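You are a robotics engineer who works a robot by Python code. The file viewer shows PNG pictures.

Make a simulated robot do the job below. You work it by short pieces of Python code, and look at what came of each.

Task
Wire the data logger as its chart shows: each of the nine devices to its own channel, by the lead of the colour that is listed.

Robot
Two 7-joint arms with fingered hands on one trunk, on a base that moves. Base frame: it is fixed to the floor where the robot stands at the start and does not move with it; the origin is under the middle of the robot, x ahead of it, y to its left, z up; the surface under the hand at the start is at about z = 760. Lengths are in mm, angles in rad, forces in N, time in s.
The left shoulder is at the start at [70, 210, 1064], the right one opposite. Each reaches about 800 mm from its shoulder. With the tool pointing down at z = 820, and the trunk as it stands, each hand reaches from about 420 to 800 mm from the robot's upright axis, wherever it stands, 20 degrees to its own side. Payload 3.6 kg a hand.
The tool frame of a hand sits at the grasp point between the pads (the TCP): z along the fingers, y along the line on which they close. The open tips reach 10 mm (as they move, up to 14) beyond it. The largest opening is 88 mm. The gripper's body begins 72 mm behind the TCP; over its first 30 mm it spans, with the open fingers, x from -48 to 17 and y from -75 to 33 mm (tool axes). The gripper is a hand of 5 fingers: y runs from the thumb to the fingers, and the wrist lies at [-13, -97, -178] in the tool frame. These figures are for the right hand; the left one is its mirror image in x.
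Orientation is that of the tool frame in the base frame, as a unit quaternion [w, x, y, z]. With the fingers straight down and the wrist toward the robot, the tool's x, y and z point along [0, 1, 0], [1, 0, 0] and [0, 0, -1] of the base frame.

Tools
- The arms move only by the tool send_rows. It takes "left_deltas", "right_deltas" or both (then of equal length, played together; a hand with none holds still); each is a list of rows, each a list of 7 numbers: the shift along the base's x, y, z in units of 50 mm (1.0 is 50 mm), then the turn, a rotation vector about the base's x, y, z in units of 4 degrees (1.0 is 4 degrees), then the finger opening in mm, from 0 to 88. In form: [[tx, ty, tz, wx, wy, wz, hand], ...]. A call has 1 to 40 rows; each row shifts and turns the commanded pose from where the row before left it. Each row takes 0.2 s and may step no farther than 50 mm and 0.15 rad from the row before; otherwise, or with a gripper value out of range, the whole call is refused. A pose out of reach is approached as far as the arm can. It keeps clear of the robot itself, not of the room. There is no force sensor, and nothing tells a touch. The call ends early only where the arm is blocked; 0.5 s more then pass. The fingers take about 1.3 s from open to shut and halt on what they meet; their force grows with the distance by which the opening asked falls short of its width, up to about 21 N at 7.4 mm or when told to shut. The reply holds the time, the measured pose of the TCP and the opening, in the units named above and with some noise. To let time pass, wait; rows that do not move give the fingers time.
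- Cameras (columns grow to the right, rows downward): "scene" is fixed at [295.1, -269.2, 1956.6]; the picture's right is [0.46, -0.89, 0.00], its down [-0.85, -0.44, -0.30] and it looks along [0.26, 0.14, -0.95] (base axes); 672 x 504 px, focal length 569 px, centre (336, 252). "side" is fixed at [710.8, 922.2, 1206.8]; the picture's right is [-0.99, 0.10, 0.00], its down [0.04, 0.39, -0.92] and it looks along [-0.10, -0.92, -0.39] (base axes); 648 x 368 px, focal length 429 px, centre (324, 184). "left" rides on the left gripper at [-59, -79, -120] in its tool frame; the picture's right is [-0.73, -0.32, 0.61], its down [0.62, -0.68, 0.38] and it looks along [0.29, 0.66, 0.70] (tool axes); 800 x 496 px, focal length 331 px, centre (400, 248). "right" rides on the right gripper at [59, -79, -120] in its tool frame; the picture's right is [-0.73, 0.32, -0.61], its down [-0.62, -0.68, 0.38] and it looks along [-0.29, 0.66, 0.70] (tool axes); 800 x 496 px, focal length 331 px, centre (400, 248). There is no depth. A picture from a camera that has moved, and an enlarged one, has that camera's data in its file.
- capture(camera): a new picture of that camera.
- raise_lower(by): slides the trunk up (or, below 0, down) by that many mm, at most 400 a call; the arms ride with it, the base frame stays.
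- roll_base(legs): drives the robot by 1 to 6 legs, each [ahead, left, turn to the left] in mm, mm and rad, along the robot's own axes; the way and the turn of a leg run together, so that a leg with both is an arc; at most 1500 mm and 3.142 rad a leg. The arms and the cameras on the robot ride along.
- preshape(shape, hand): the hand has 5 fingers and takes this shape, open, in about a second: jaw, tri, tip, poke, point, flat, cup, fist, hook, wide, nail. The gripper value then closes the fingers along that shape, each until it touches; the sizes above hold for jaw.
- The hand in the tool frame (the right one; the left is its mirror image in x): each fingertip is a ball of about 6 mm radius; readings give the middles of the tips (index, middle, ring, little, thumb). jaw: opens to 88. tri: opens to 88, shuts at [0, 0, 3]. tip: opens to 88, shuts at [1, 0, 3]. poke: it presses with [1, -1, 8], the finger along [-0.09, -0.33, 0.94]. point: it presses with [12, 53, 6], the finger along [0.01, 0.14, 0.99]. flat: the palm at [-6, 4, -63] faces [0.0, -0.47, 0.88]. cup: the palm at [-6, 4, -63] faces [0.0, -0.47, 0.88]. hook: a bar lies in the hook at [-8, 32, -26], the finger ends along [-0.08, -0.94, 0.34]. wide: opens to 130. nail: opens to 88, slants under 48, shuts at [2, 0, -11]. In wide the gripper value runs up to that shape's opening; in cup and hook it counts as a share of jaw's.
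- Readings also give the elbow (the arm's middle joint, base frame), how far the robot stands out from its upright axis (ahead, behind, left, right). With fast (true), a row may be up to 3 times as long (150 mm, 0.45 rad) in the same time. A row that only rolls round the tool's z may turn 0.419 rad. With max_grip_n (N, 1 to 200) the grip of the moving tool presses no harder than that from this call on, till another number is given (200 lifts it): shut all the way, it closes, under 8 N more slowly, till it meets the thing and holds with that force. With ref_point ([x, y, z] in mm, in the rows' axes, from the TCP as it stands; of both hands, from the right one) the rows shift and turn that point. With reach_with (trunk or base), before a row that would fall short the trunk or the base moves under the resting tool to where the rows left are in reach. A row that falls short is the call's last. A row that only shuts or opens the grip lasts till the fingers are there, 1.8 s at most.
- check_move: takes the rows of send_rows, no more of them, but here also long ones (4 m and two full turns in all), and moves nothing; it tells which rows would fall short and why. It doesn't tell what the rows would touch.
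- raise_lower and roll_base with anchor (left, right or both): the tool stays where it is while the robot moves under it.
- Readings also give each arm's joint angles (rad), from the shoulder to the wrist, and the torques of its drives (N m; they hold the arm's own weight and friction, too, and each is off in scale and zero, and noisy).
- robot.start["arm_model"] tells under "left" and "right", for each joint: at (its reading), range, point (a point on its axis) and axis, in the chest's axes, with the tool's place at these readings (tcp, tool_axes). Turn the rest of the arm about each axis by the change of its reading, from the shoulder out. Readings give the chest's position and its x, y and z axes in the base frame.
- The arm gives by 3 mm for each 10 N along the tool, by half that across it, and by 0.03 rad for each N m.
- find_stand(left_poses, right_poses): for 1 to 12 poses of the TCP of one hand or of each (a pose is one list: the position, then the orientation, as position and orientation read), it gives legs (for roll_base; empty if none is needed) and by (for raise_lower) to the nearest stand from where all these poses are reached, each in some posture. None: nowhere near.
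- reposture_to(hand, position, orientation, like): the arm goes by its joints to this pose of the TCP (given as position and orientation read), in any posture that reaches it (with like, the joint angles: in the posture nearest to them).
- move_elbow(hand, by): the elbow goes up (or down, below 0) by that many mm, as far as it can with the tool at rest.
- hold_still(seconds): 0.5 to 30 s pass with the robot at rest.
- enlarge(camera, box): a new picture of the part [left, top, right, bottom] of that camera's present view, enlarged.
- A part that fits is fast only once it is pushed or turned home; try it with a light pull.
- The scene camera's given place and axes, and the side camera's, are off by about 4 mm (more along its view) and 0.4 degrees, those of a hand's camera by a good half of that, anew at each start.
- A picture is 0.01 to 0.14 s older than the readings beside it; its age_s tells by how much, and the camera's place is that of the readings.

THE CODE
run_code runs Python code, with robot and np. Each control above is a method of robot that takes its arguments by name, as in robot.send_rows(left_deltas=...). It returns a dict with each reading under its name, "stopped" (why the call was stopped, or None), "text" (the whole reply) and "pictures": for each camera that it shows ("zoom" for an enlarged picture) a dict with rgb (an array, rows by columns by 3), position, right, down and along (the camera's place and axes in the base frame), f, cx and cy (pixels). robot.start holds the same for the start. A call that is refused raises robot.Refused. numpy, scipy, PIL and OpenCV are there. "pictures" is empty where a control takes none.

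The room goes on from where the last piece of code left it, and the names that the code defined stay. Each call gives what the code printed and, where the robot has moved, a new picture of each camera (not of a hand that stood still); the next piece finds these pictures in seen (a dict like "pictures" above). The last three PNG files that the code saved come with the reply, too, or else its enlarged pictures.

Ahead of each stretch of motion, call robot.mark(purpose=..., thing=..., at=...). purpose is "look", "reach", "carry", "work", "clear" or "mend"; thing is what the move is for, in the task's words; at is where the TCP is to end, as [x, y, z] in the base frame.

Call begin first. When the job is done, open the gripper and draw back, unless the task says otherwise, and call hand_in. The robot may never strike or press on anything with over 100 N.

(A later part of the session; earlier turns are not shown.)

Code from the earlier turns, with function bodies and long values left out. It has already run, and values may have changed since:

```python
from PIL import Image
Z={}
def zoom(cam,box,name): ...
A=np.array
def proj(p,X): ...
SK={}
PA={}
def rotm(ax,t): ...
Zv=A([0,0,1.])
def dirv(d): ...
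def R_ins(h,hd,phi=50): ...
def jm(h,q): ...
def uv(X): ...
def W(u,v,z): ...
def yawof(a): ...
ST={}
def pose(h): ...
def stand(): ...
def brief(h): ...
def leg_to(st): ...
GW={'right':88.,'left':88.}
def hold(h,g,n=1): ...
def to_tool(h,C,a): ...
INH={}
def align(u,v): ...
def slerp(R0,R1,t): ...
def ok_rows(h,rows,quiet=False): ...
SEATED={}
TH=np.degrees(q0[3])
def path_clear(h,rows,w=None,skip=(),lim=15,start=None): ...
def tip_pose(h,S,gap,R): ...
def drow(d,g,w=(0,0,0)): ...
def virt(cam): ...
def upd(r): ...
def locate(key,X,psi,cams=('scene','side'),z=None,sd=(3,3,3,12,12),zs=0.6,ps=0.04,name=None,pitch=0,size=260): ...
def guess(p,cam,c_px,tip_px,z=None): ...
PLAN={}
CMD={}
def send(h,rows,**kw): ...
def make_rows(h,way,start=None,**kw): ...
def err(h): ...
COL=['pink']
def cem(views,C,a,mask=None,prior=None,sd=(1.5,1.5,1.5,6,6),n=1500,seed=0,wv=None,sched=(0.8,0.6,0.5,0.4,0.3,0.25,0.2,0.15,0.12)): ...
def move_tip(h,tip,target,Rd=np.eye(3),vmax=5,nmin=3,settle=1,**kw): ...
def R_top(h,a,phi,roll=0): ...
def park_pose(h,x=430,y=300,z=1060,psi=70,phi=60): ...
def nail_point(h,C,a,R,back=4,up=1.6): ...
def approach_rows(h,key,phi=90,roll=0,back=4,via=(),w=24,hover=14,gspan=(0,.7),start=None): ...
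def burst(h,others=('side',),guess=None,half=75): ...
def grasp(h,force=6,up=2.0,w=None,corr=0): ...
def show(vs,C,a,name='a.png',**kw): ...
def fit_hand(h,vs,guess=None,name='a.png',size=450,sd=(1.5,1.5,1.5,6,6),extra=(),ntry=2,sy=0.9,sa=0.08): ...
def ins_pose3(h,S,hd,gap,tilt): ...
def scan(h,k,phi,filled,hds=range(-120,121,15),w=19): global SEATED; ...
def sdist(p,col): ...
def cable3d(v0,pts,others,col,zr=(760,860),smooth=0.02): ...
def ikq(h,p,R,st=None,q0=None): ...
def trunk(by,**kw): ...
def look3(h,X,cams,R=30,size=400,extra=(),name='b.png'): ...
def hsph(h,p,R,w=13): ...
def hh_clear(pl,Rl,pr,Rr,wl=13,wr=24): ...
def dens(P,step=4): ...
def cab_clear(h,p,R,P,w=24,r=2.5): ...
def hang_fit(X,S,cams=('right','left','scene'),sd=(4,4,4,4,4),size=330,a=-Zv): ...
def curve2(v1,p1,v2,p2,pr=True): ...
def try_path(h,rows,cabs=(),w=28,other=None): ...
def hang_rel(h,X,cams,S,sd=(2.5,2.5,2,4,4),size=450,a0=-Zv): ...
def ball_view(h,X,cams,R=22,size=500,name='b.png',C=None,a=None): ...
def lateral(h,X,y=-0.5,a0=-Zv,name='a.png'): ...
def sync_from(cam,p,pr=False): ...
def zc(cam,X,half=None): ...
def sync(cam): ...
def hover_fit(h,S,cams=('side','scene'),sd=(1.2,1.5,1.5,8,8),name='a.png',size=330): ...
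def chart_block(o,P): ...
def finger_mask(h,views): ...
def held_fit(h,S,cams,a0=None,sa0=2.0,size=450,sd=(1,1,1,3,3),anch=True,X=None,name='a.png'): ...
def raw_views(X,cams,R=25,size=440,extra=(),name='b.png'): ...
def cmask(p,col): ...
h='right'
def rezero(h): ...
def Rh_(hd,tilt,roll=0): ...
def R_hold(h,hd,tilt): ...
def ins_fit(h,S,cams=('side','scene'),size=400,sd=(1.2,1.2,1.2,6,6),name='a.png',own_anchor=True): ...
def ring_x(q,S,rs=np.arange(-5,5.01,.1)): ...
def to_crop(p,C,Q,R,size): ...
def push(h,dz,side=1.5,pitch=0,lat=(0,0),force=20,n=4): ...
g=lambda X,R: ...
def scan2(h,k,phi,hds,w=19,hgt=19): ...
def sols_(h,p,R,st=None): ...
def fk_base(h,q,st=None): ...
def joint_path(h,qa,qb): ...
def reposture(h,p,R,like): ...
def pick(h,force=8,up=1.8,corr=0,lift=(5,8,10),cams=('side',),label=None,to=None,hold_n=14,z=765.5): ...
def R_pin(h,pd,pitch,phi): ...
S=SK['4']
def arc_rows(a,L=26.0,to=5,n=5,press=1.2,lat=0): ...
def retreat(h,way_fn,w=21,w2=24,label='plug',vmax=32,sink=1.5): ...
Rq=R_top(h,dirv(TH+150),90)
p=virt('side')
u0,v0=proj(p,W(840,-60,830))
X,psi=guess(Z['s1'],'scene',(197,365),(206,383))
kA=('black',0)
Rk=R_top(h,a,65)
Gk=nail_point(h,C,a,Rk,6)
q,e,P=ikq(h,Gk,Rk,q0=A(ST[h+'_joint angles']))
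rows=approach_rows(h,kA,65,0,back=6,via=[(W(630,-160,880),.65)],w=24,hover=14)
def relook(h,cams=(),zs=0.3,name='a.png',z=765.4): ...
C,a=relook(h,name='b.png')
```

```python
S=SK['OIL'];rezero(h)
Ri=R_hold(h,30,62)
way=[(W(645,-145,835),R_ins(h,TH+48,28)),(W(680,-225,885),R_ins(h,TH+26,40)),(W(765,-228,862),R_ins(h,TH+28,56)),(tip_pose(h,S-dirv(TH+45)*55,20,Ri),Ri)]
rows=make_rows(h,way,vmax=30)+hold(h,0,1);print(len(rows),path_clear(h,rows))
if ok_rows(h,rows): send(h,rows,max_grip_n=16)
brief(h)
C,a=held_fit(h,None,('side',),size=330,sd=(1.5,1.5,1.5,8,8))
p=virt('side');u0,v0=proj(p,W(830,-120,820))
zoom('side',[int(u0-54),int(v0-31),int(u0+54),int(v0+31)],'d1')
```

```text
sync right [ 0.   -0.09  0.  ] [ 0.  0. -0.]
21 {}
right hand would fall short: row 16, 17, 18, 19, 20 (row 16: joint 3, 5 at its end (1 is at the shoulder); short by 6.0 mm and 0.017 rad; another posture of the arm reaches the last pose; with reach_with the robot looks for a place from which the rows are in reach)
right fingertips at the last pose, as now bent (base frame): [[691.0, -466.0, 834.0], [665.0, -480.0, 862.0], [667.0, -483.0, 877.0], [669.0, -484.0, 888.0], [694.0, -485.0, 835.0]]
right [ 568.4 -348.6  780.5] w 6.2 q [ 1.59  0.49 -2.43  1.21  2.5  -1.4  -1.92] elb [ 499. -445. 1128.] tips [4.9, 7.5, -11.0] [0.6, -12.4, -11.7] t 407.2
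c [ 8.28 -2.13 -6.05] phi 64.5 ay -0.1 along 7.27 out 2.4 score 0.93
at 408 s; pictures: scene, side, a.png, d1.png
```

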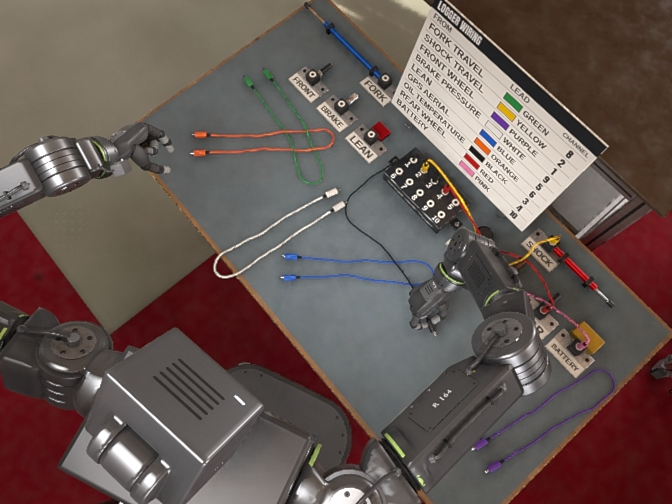

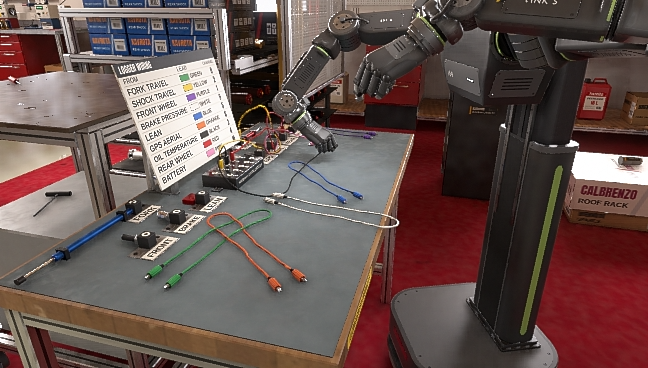

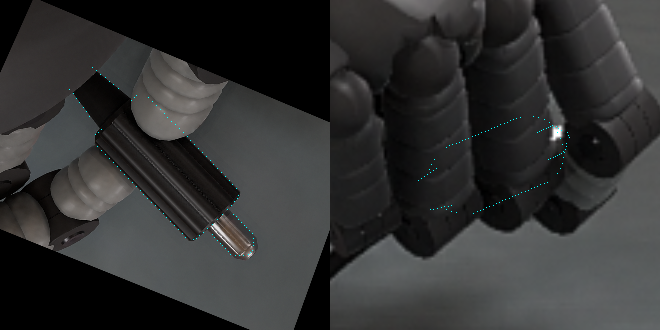

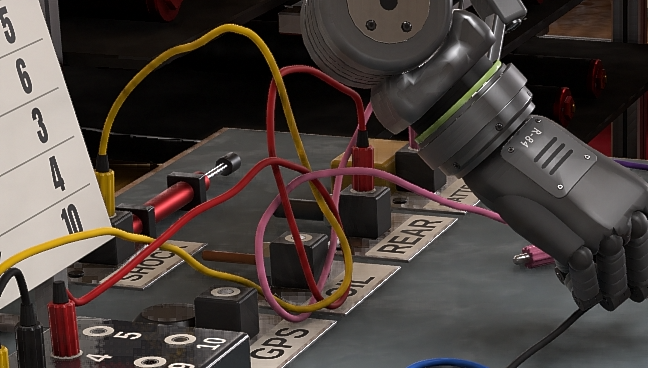

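```python
done=False
for hd in(24,18):
    Ri=R_hold(h,hd,62)
    way=[(W(645,-145,835),R_ins(h,TH+46,28)),(W(680,-225,885),R_ins(h,TH+hd-4,40)),(W(765,-228,862),R_ins(h,TH+hd-2,56)),(tip_pose(h,S-dirv(TH+42)*55,20,Ri),Ri)]
    rows=make_rows(h,way,vmax=30)+hold(h,0,1)
    full=rows+make_rows(h,[(tip_pose(h,S,5,Ri),Ri),(tip_pose(h,S,-13,Ri),Ri)],start=way[-1],vmax=20)
    g_=ok_rows(h,full,quiet=True);print(hd,g_)
    if g_: send(h,rows,max_grip_n=16);done=True;break
if not done:
    hd=26;Ri=R_hold(h,hd,62)
    rows=make_rows(h,[(W(645,-145,835),R_ins(h,TH+46,28)),(W(690,-225,885),R_ins(h,TH+22,42))],vmax=30)
    if ok_rows(h,rows):
        send(h,rows,max_grip_n=16);brief(h)
        r=upd(robot.move_elbow(hand=h,by=-200));brief(h)
        way=[(W(765,-228,862),R_ins(h,TH+hd-2,56)),(tip_pose(h,S-dirv(TH+42)*55,20,Ri),Ri)]
        rows=make_rows(h,way,vmax=30)+hold(h,0,1)
        if ok_rows(h,rows): send(h,rows)
brief(h)
C,a=held_fit(h,None,('side',),size=330,sd=(1.5,1.5,1.5,8,8))
p=virt('side');u0,v0=proj(p,W(830,-120,820))
zoom('side',[int(u0-54),int(v0-31),int(u0+54),int(v0+31)],'d1')
```

```text
24 False
18 False
right [ 558.  -464.9  885. ] w 6.2 q [ 1.63  1.8  -2.03  2.1   2.18 -0.51 -2.04] elb [ 182. -637. 1126.] tips [2.9, 8.2, -10.5] [3.0, -11.6, -12.5] t 410.9
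right [ 558.1 -465.   884.9] w 6.1 q [ 2.38  2.03 -2.55  2.1   1.82 -0.82 -1.82] elb [ 159. -614. 1039.] tips [2.4, 7.3, -10.1] [2.4, -10.1, -12.2] t 412.5
right hand would fall short: row 4, 5, 6, 7, 8 (row 4: joint 3, 5 at its end (1 is at the shoulder); short by 11.0 mm and 0.035 rad; another posture of the arm reaches the last pose; with reach_with the robot looks for a place from which the rows are in reach)
right fingertips at the last pose, as now bent (base frame): [[694.0, -463.0, 835.0], [665.0, -475.0, 862.0], [666.0, -477.0, 877.0], [667.0, -478.0, 888.0], [694.0, -482.0, 836.0]]
right [ 558.1 -465.   884.9] w 6.1 q [ 2.38  2.03 -2.55  2.1   1.82 -0.82 -1.82] elb [ 159. -614. 1039.] tips [2.4, 7.3, -10.1] [2.4, -10.1, -12.2] t 412.5
c [ 8.31 -1.9  -6.14] phi 69.4 ay -2.0 along 7.31 out 2.61 score 1.91
at 412 s; pictures: scene, right, side, a.png, d1.png
```

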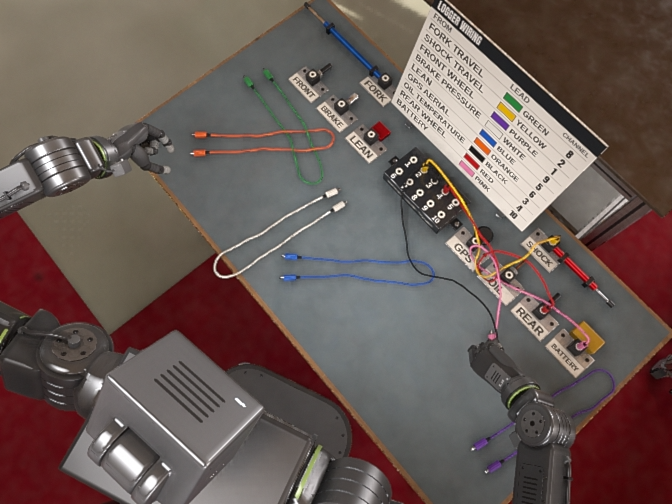

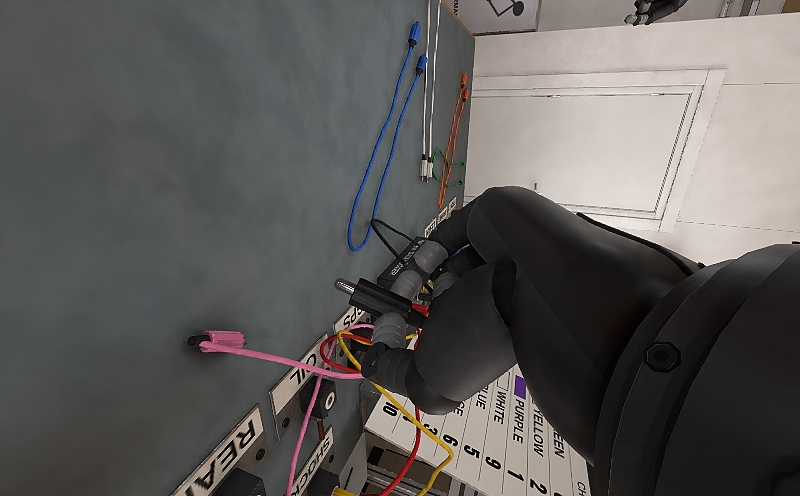

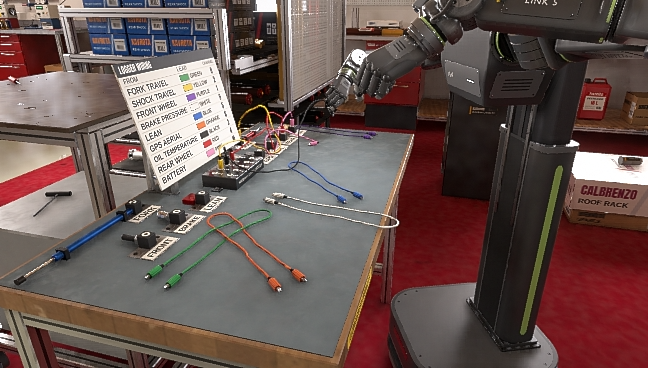

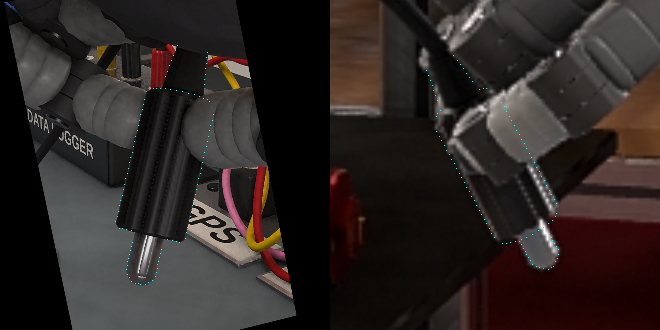

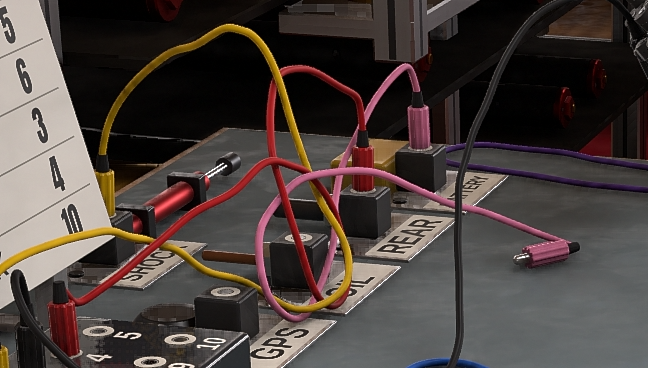

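```python
def drive_anch(st,anchor):
    s=stand();r=upd(robot.roll_base(legs=[leg_to(st)],anchor=anchor));s2=stand();Rz=rotm(Zv,np.radians(s2[2]-s[2]))
    for k in('left','right'):
        if anchor not in(k,'both'): CMD[k]=(pose(k)[0],Rz@CMD[k][1])
        else: CMD[k]=(pose(k)[0],CMD[k][1])
    print(r.get('stopped'),'stand',uv([s2[0],s2[1],0])[:2],round(s2[2]-TH,1),s2[3],[err(k)[1] for k in('left','right')])
st=A([*W(150,-110,0)[:2],TH+4,stand()[3]])
drive_anch(st,'right');brief(h)
hd=26;Ri=R_hold(h,hd,64)
way=[(W(765,-228,862),R_ins(h,TH+hd-2,57)),(tip_pose(h,S-dirv(TH+42)*55,20,Ri),Ri)]
rows=make_rows(h,way,vmax=30)+hold(h,0,1)
full=rows+make_rows(h,[(tip_pose(h,S,5,Ri),Ri),(tip_pose(h,S,-13,Ri),Ri)],start=way[-1],vmax=20)
if ok_rows(h,full):
    send(h,rows);brief(h)
    C,a=held_fit(h,None,('side',),size=330,sd=(1.5,1.5,1.5,8,8))
    p=virt('side');u0,v0=proj(p,W(830,-120,820))
    zoom('side',[int(u0-54),int(v0-31),int(u0+54),int(v0+31)],'d1')
```

```text
None stand [ 145.9 -112.6] 3.8 1146.7 [array([ 0.34, -0.17,  0.47]), array([-0.08, -0.09, -0.01])]
right [ 558.7 -463.4  883.9] w 6.0 q [ 1.78  0.95 -2.24  1.84  2.6  -0.28 -2.2 ] elb [ 212. -664. 1164.] tips [2.4, 7.3, -10.1] [2.4, -10.1, -12.2] t 416.2
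right [ 704.8 -472.3  834. ] w 6.0 q [ 0.95  0.58 -1.17  1.06  2.41 -0.65 -2.76] elb [ 271. -586.  996.] tips [2.7, 7.1, -9.2] [2.4, -10.1, -12.2] t 418.4
c [ 7.88 -2.38 -6.46] phi 68.5 ay -3.5 along 6.55 out 1.99 score 1.77
at 418 s; pictures: scene, right, left, side, a.png, d1.png
```

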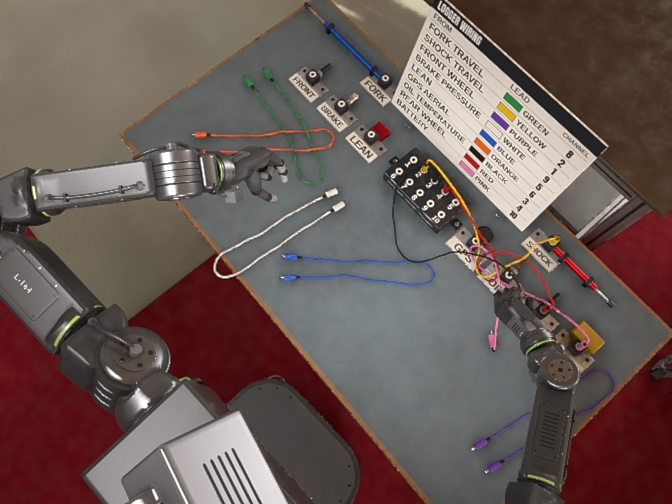

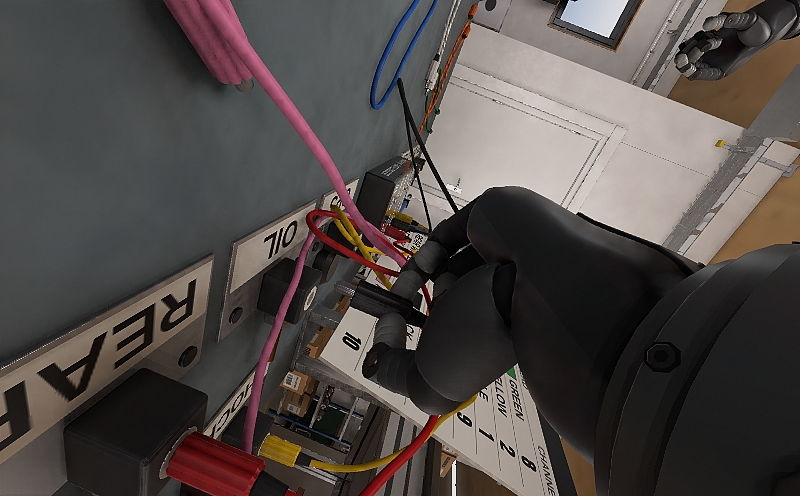

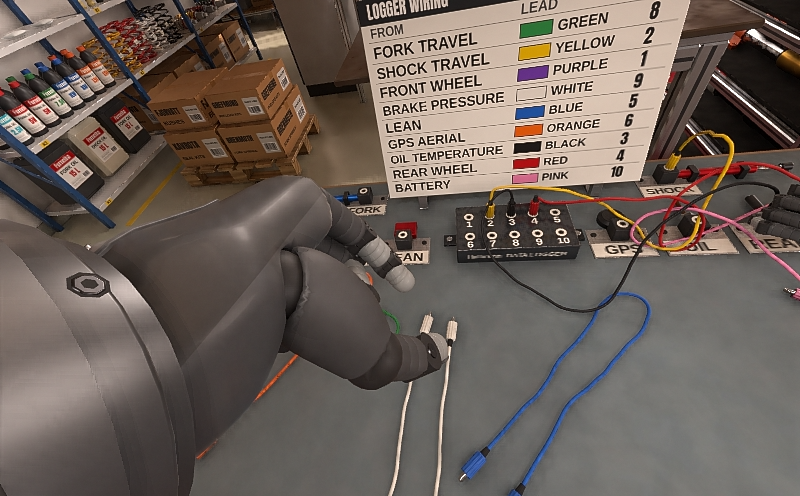

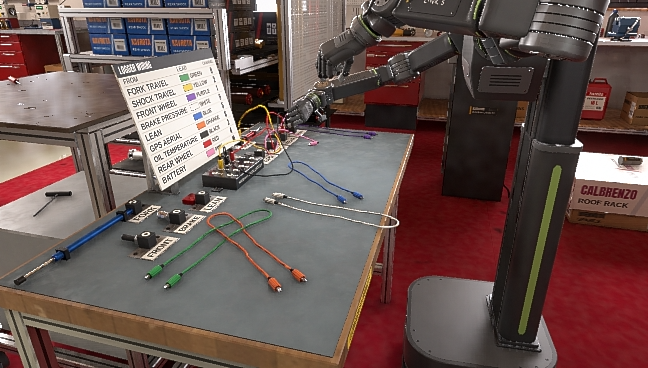

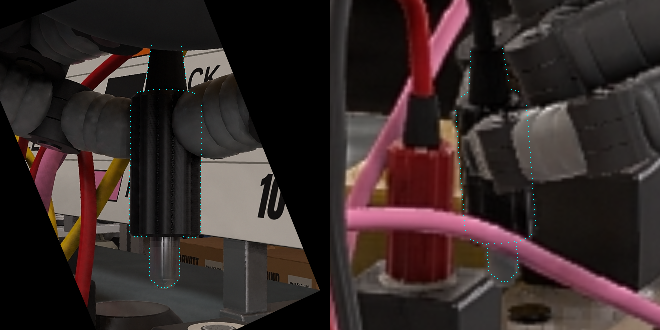

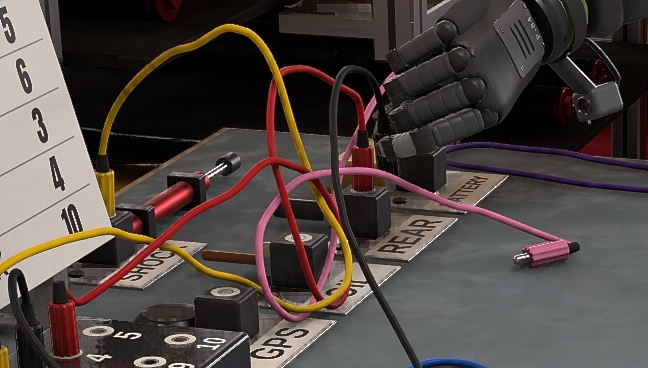

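```python
import inspect
print(pose(h), stand())
vs=raw_views(S+Zv*15,['right','left','side','scene'],R=70,size=480,extra=[S])
```

```text
(array([ 702.57041   , -472.7717715 ,  833.23925464]), array([[-0.43751699, -0.06985509,  0.8964927 ],
       [-0.00988536,  0.99729136,  0.07288499],
       [-0.89915581,  0.02302627, -0.43702245]])) [  93.7        -158.6         -17.99087477 1147.4       ]
at 418 s; pictures: b.png
```

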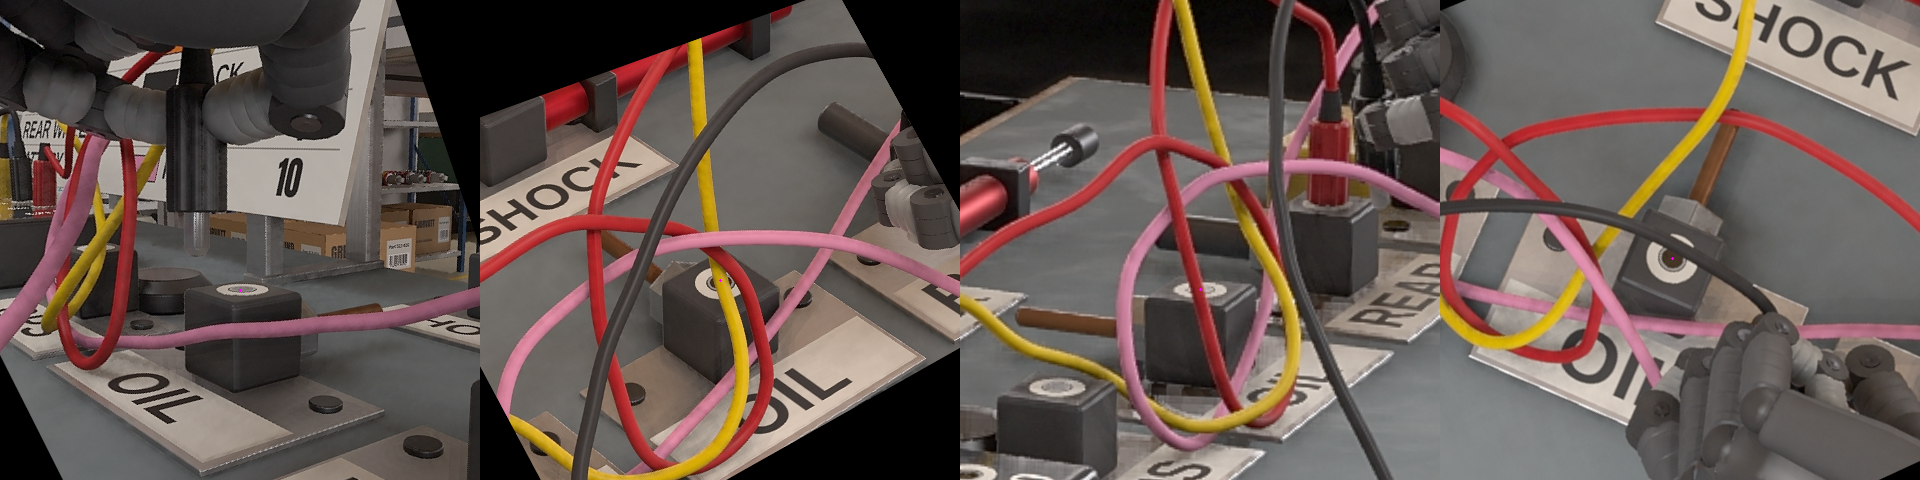

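```python
pt=tip_pose(h,S,5,Ri)
robot.mark(purpose='carry',thing='black plug to OIL',at=tip_pose(h,S,-9,Ri).tolist())
p0=CMD[h][0]
way=[((p0+pt)/2+Zv*4+Zv*0,Ri),(pt,Ri)]
rows=make_rows(h,way,vmax=12)+hold(h,0,1)
print(len(rows),ok_rows(h,rows))
send(h,rows);brief(h);print(err(h))
d,a=ins_fit(h,S,cams=('side','left'))
```

```text
8 True
right [ 756.9 -452.1  818.8] w 6.0 q [ 1.01  0.27 -1.03  0.58  2.34 -0.81 -2.89] elb [ 332. -516.  997.] tips [2.7, 7.1, -9.2] [2.4, -10.1, -12.2] t 420.5
(array([ 1.59, -1.04,  0.48]), array([ 0.09, -0.22, -0.17]))
own ring [ 1.  -0.7 -0.1] 0.59;  ring side [ 1.1  0.7 -0.6] 0.18;  ring left [-0.4  0.4 -0.7] 0.26;
c [ 7.4  -2.2  -6.23] phi 75.0 ay -7.6 along 5.89 out 3.03 score 1.45
tip-socket [-0.52 -1.43  3.67] tilt [ -6.9 -10.2]
at 421 s; pictures: scene, right, side, a.png
```

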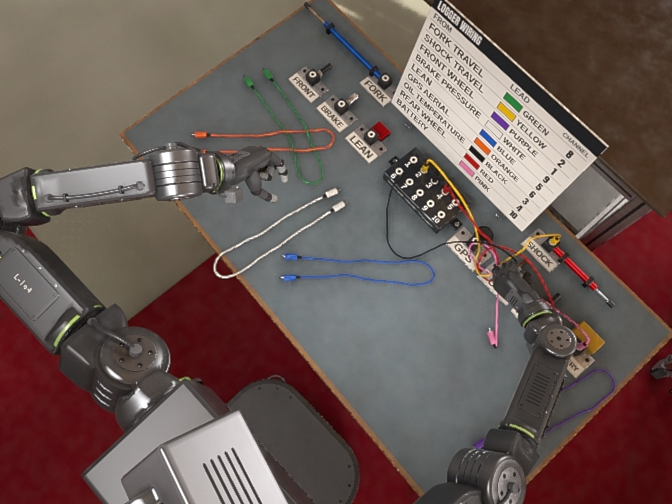

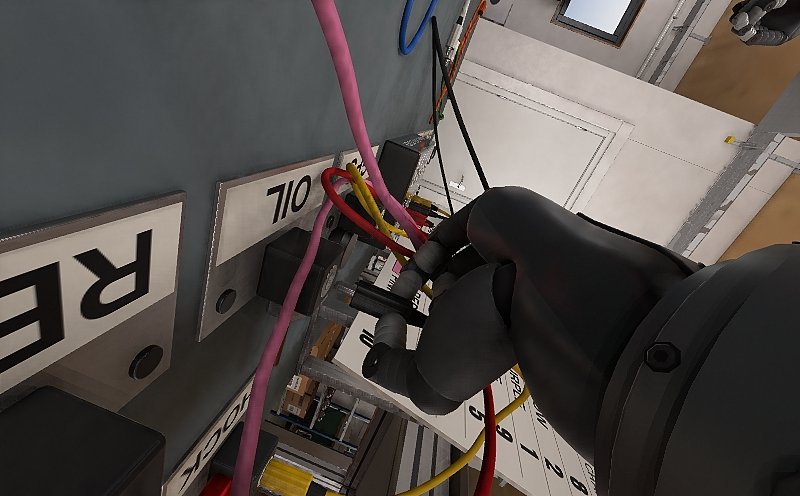

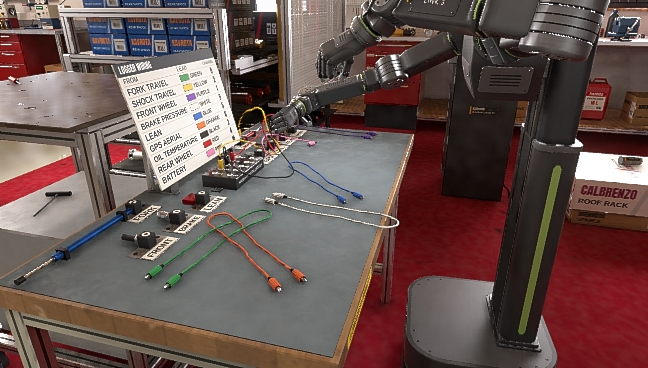

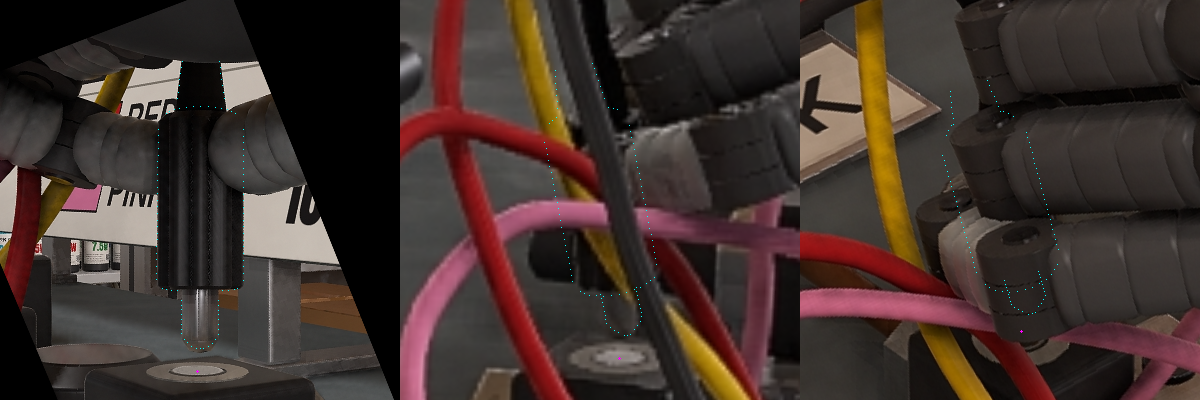

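```python
ring=[S+7.7*dirv(t) for t in range(0,360,20)]
vs=raw_views(S+Zv*16,['right','side','scene'],R=28,size=620,extra=ring+[S])
```

```text
at 421 s; pictures: b.png
```

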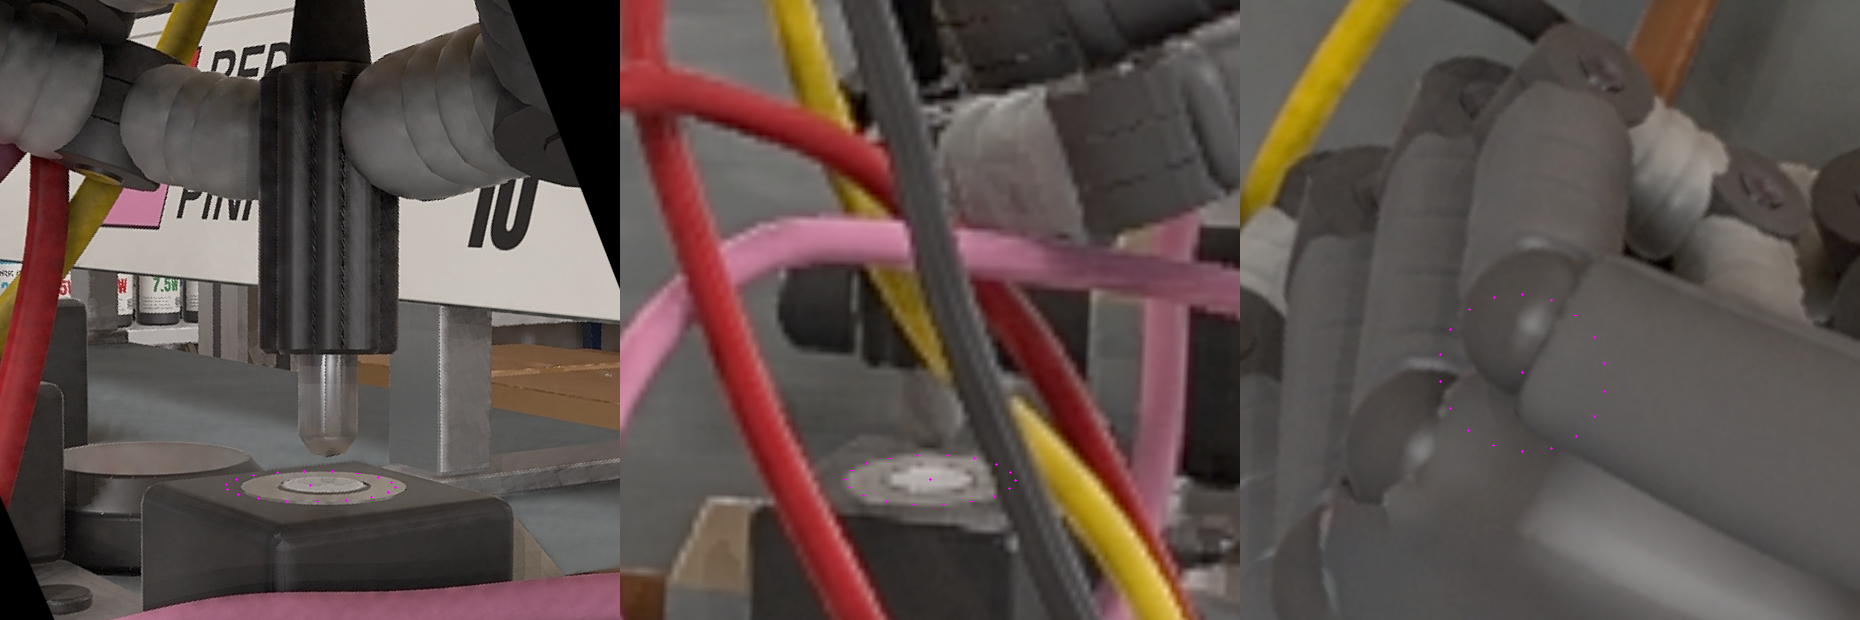

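```python
tip=S+A([-1.2,-1.3,3.0])
vd=(S-virt('right')['position'])*[1,1,0];vd/=np.linalg.norm(vd);print(yawof(vd))
a_est=-Zv*np.cos(np.radians(3))-vd*np.sin(np.radians(3))
INH[h]=to_tool(h,tip-22*a_est,a_est)
Rd=align(a_est,-Zv)
move_tip(h,tip,S+Zv*0.8,Rd,nmin=2,settle=0)
send(h,[drow(-Zv*1.5,0)]*2+hold(h,0,1))
print(err(h))
vs=raw_views(S+Zv*14,['right','side'],R=28,size=620,extra=[S])
```

```text
36.607554216612414
(array([ 1.4 , -0.12,  1.01]), array([-0.33, -0.14, -0.08]))
at 423 s; pictures: scene, right, side, b.png
```

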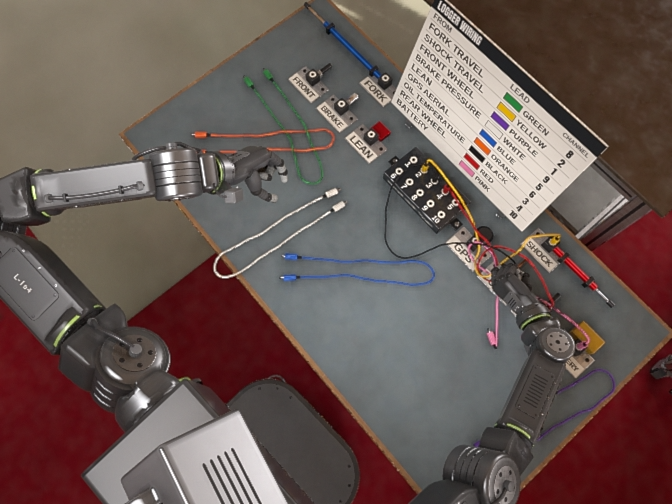

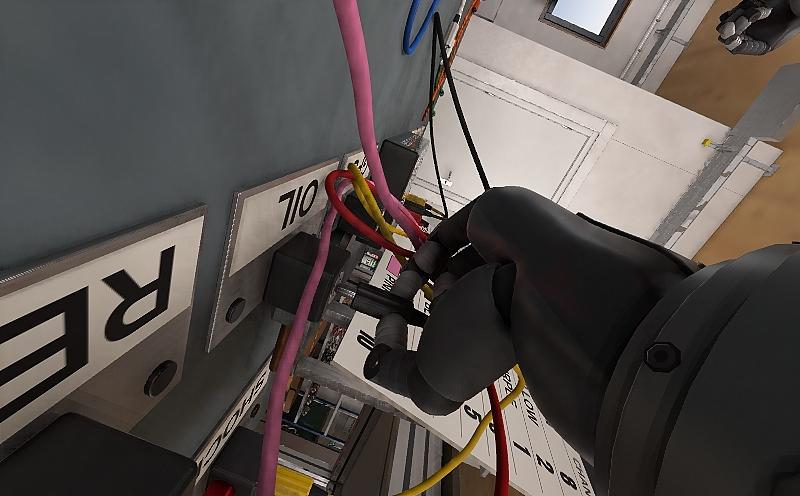

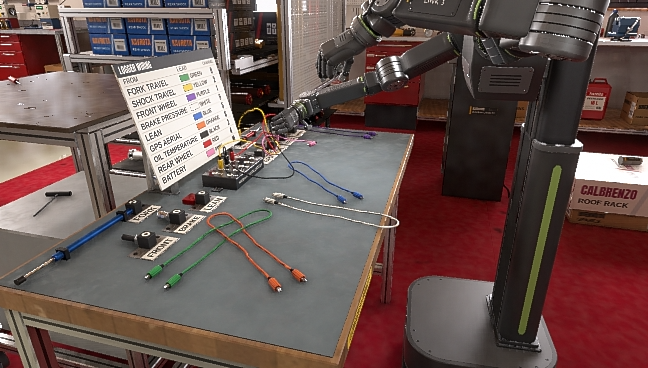

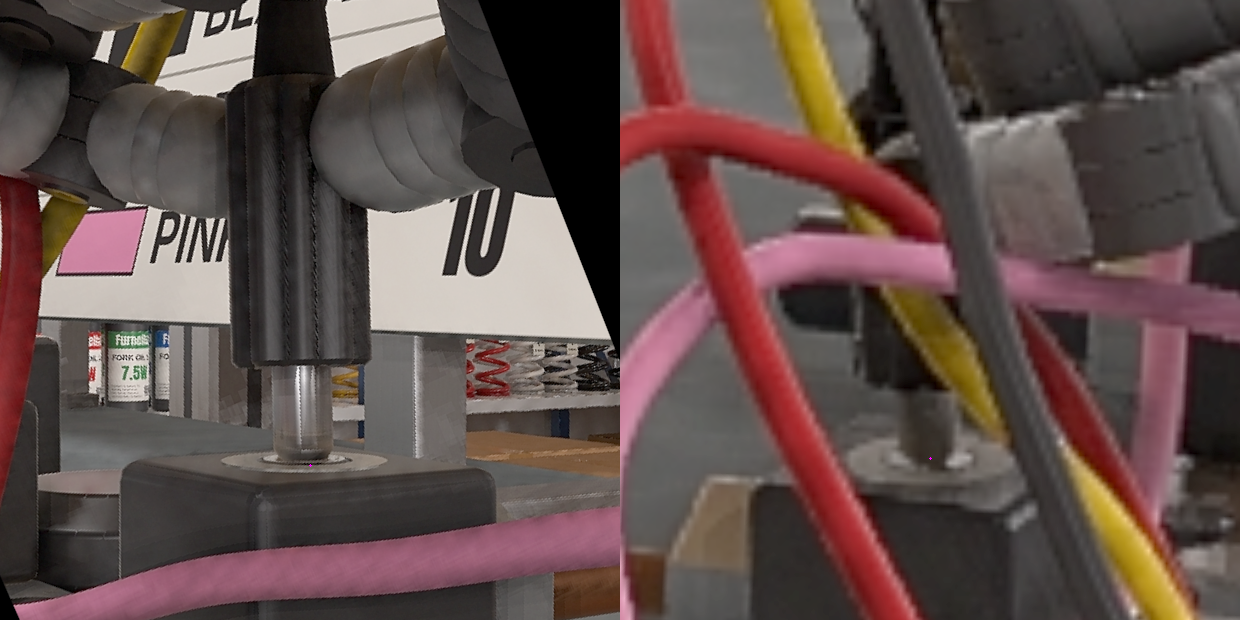

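```python
robot.mark(purpose='work',thing='black plug into OIL',at=(CMD[h][0]-Zv*10).tolist())
push(h,10.5,side=1.0,n=5)
vs=raw_views(S+Zv*14,['right','side'],R=28,size=620,extra=[S,S+Zv*26]);brief(h)
```

```text
dF [-5.  -1.7 14.1] [0.73 2.58 4.31]
right [ 755.6 -449.3  806.1] w 5.7 q [ 0.96  0.14 -0.61  0.38  2.01 -0.96 -3.01] elb [ 341. -485.  992.] tips [3.0, 7.1, -11.5] [-2.0, -11.6, -11.5] t 424.9
at 425 s; pictures: scene, right, side, b.png
```

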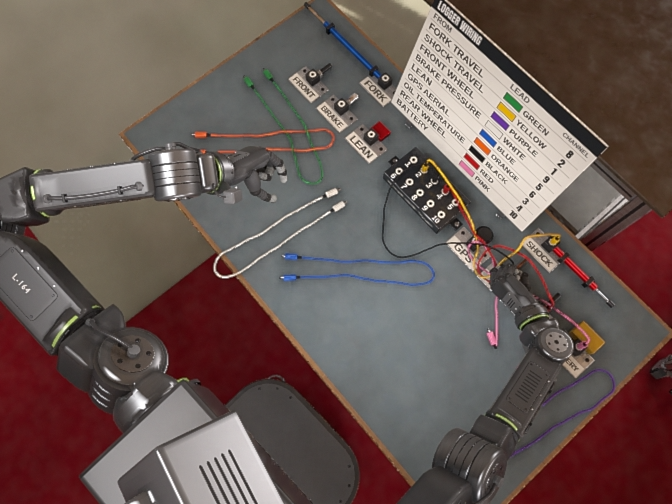

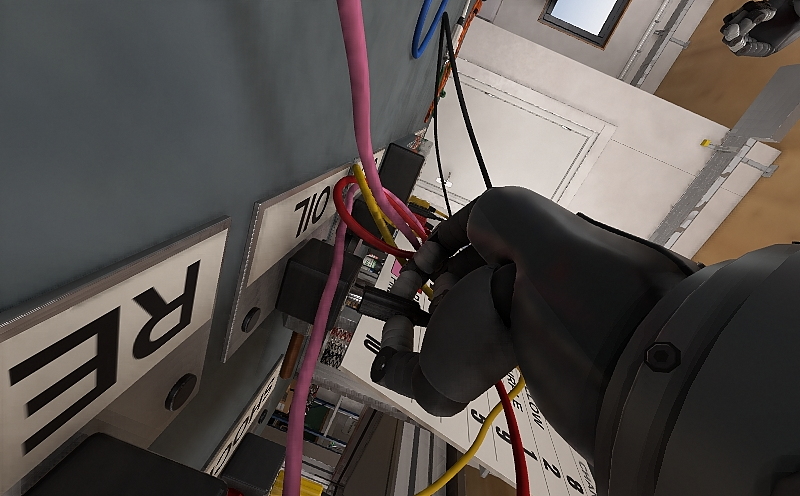

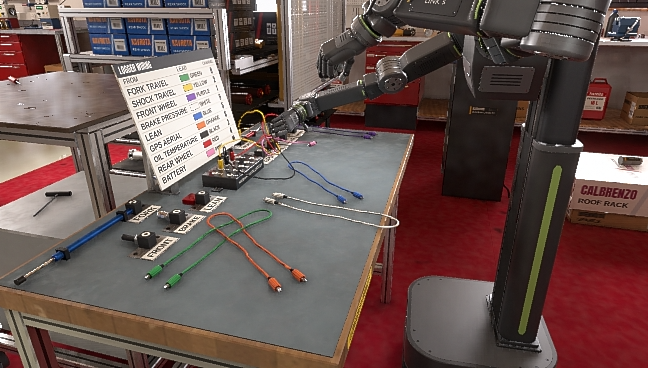

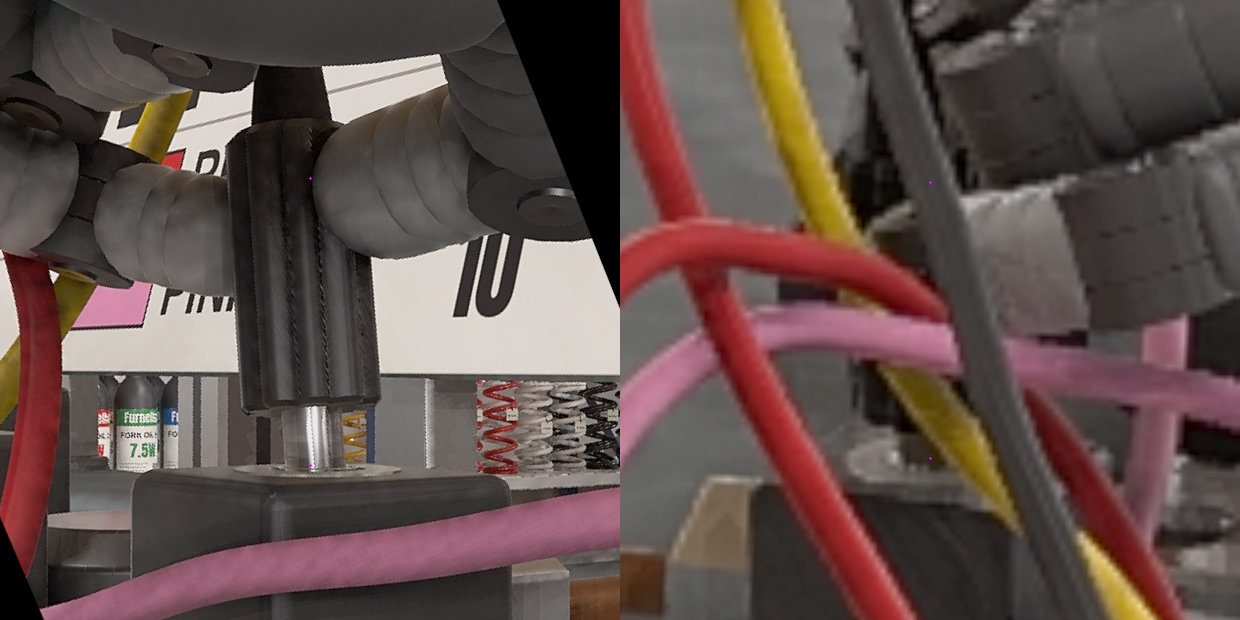

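```python
push(h,0.5,side=0,lat=(0.8,-2.4),n=2)
push(h,3.0,side=0,lat=(0,0),n=2)
vs=raw_views(S+Zv*14,['right','side'],R=28,size=620,extra=[S,S+Zv*26]);brief(h)
```

```text
dF [-2.2  0.7 -1.1] [0.57 4.11 4.01]
dF [ 0.8 -0.1 -2.6] [-0.83  2.21  4.91]
right [ 754.1 -452.2  805.6] w 5.8 q [ 0.95  0.07 -0.19  0.35  1.6  -1.04 -3.02] elb [ 346. -475.  989.] tips [3.5, 7.8, -10.5] [-1.1, -10.5, -12.1] t 426.7
at 427 s; pictures: scene, right, side, b.png
```

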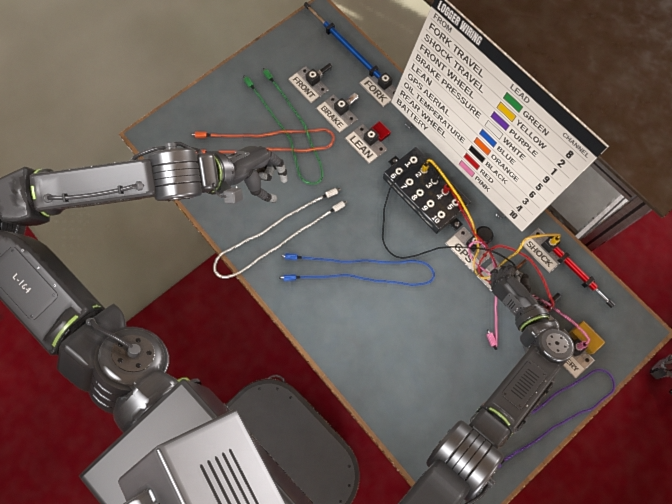

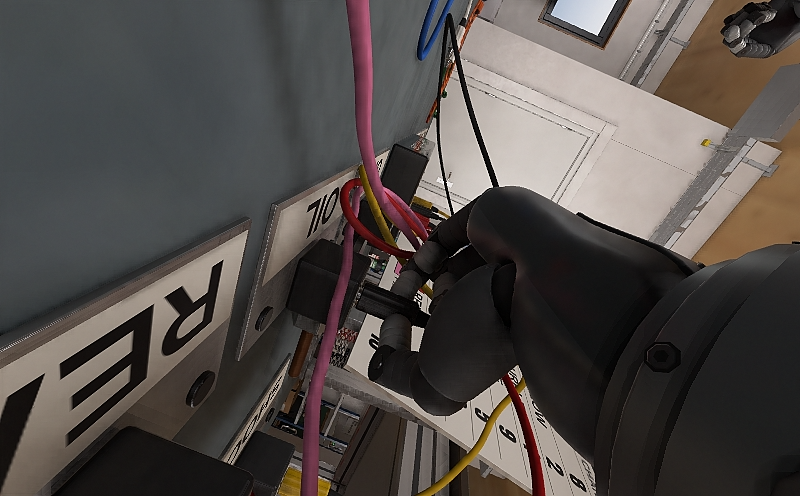

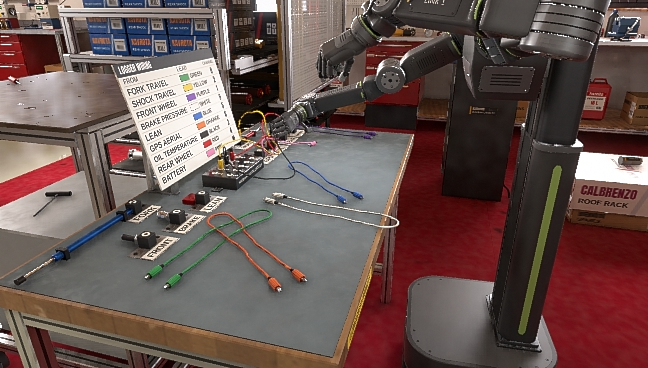

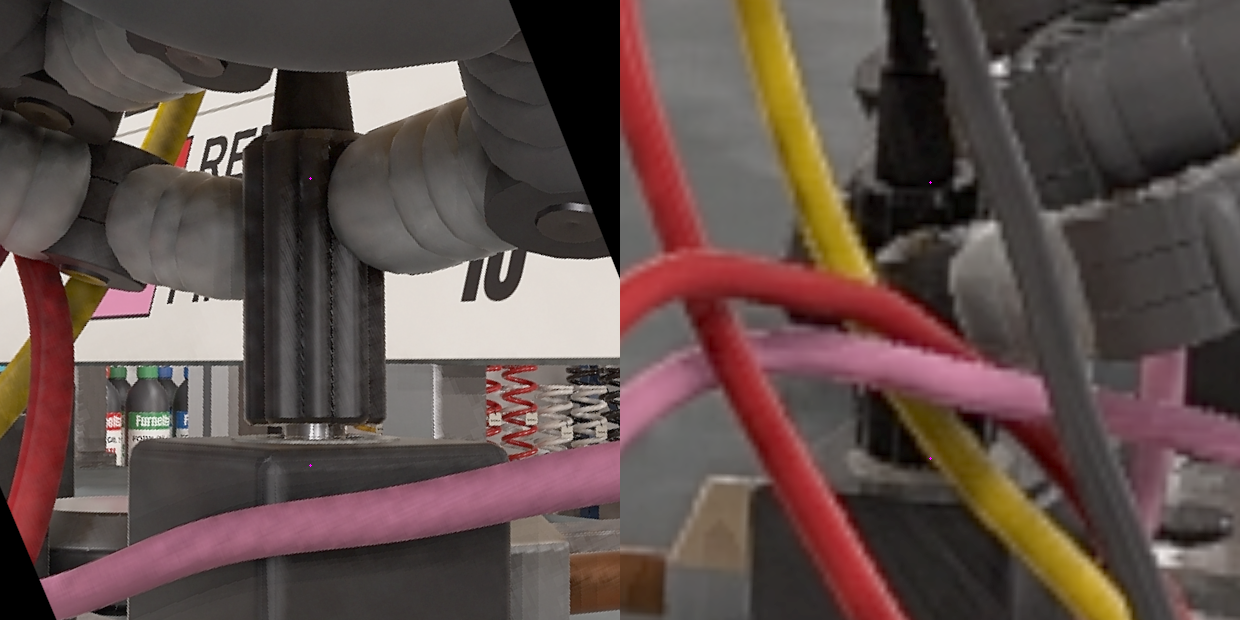

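```python
push(h,2.6,side=0,lat=(-0.2,0),n=2)
vs=raw_views(S+Zv*14,['right','side'],R=28,size=620,extra=[S,S+Zv*26]);brief(h)
```

```text
dF [1.4 0.  1.7] [-0.34  3.73  6.71]
right [ 754.3 -452.   801.2] w 5.7 q [ 0.93  0.07 -0.18  0.37  1.6  -1.03 -3.  ] elb [ 345. -474.  983.] tips [3.5, 7.8, -10.5] [-1.1, -10.5, -12.1] t 427.6
at 428 s; pictures: scene, side, b.png
```

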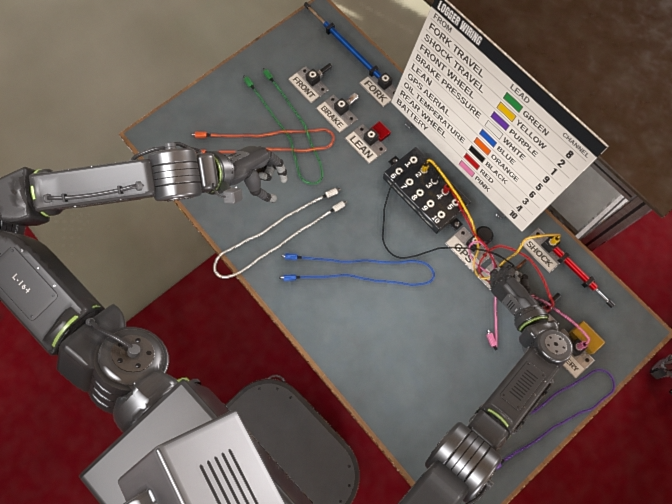

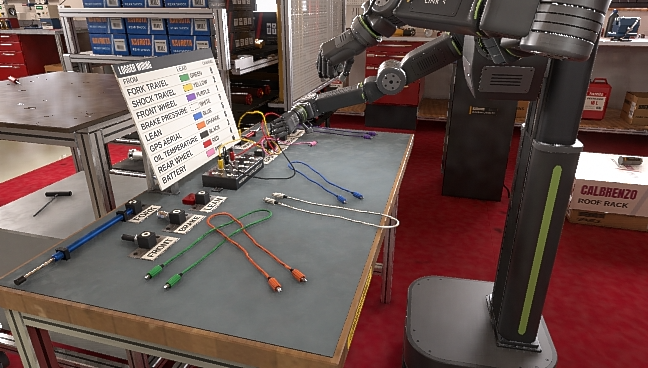

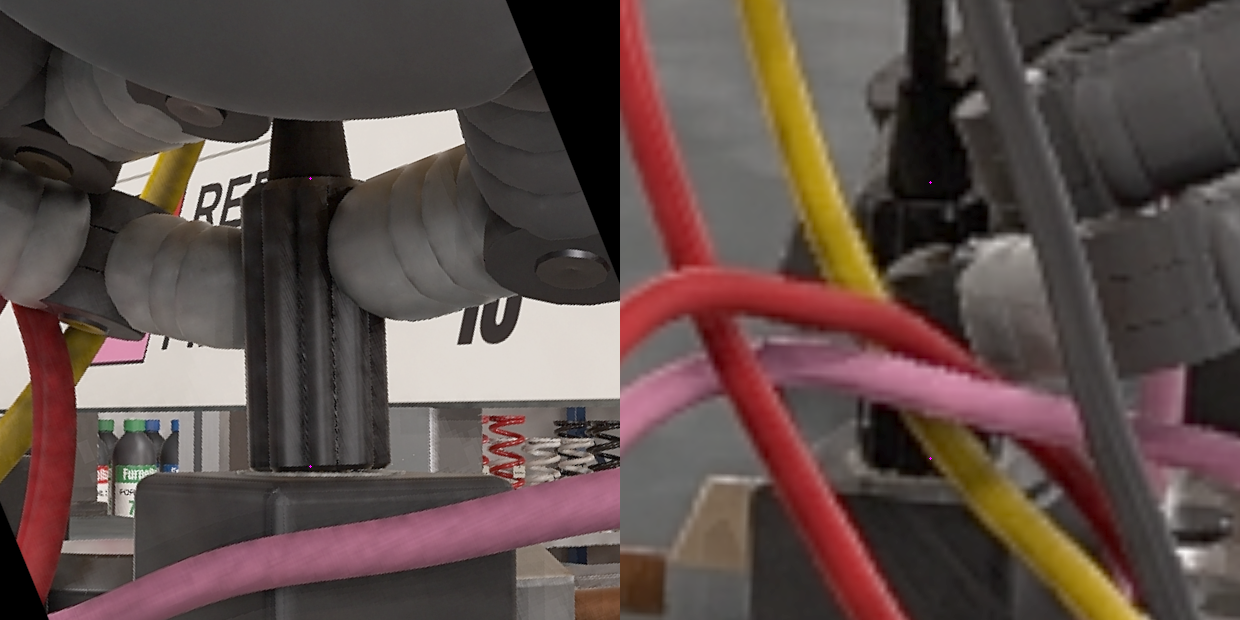

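```python
SEATED['OIL']='black'
zoom('scene',[260,130,560,355],'z1')
zoom('side',[170,90,400,220],'z2')
r=robot.capture(camera='left')
Image.fromarray(Z['z1']['rgb']).save('a.png');Image.fromarray(Z['z2']['rgb']).save('b.png');Image.fromarray(r['pictures']['left']['rgb']).save('c.png')
print(PA.keys())
for k,(C,a) in PA.items(): print(k,uv(C),round(yawof(a)-TH,1))
```

```text
dict_keys([('green', 0), ('green', 1), ('orange', 0), ('orange', 1), ('black', 0), ('black', 1), ('white', 0), ('white', 1), ('blue', 0), ('blue', 1), ('yellow', 0), ('yellow', 1), ('red', 0), ('red', 1), ('pink', 0), ('pink', 1), ('purple', 0), ('purple', 1), ('yellow', 'c')])
('green', 0) [787.9 583.2 763.7] 84.7
('green', 1) [739.4 597.9 763.6] 85.0
('orange', 0) [567.  558.7 764. ] 137.5
('orange', 1) [536.6 522.9 763.9] 143.8
('black', 0) [ 655.  -114.1  764.6] -110.6
('black', 1) [449.9 629.7 766.4] 87.9
('white', 0) [703.8 247.6 763.8] -50.5
('white', 1) [662.5 221.3 763.8] -51.5
('blue', 0) [538.2 191.7 763.7] 134.3
('blue', 1) [504.8 157.  763.6] 134.5
('yellow', 0) [676.5 120.3 766.1] 48.5
('yellow', 1) [ 916.7 -160.   821.2] 198.4
('red', 0) [ 747.6 -309.   765.7] -97.8
('red', 1) [ 759.6 -362.8  765.1] 2.2
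('pink', 0) [ 856.7 -353.5  793.6] -76.5
('pink', 1) [569.2 -95.9 765.1] -125.4
('purple', 0) [ 576.7 -353.2  763.5] 168.1
('purple', 1) [ 567.  -400.3  763.4] 168.3
('yellow', 'c') [820.  -97.  782.5] 61.4
at 428 s; pictures: a.png, b.png, c.png
```

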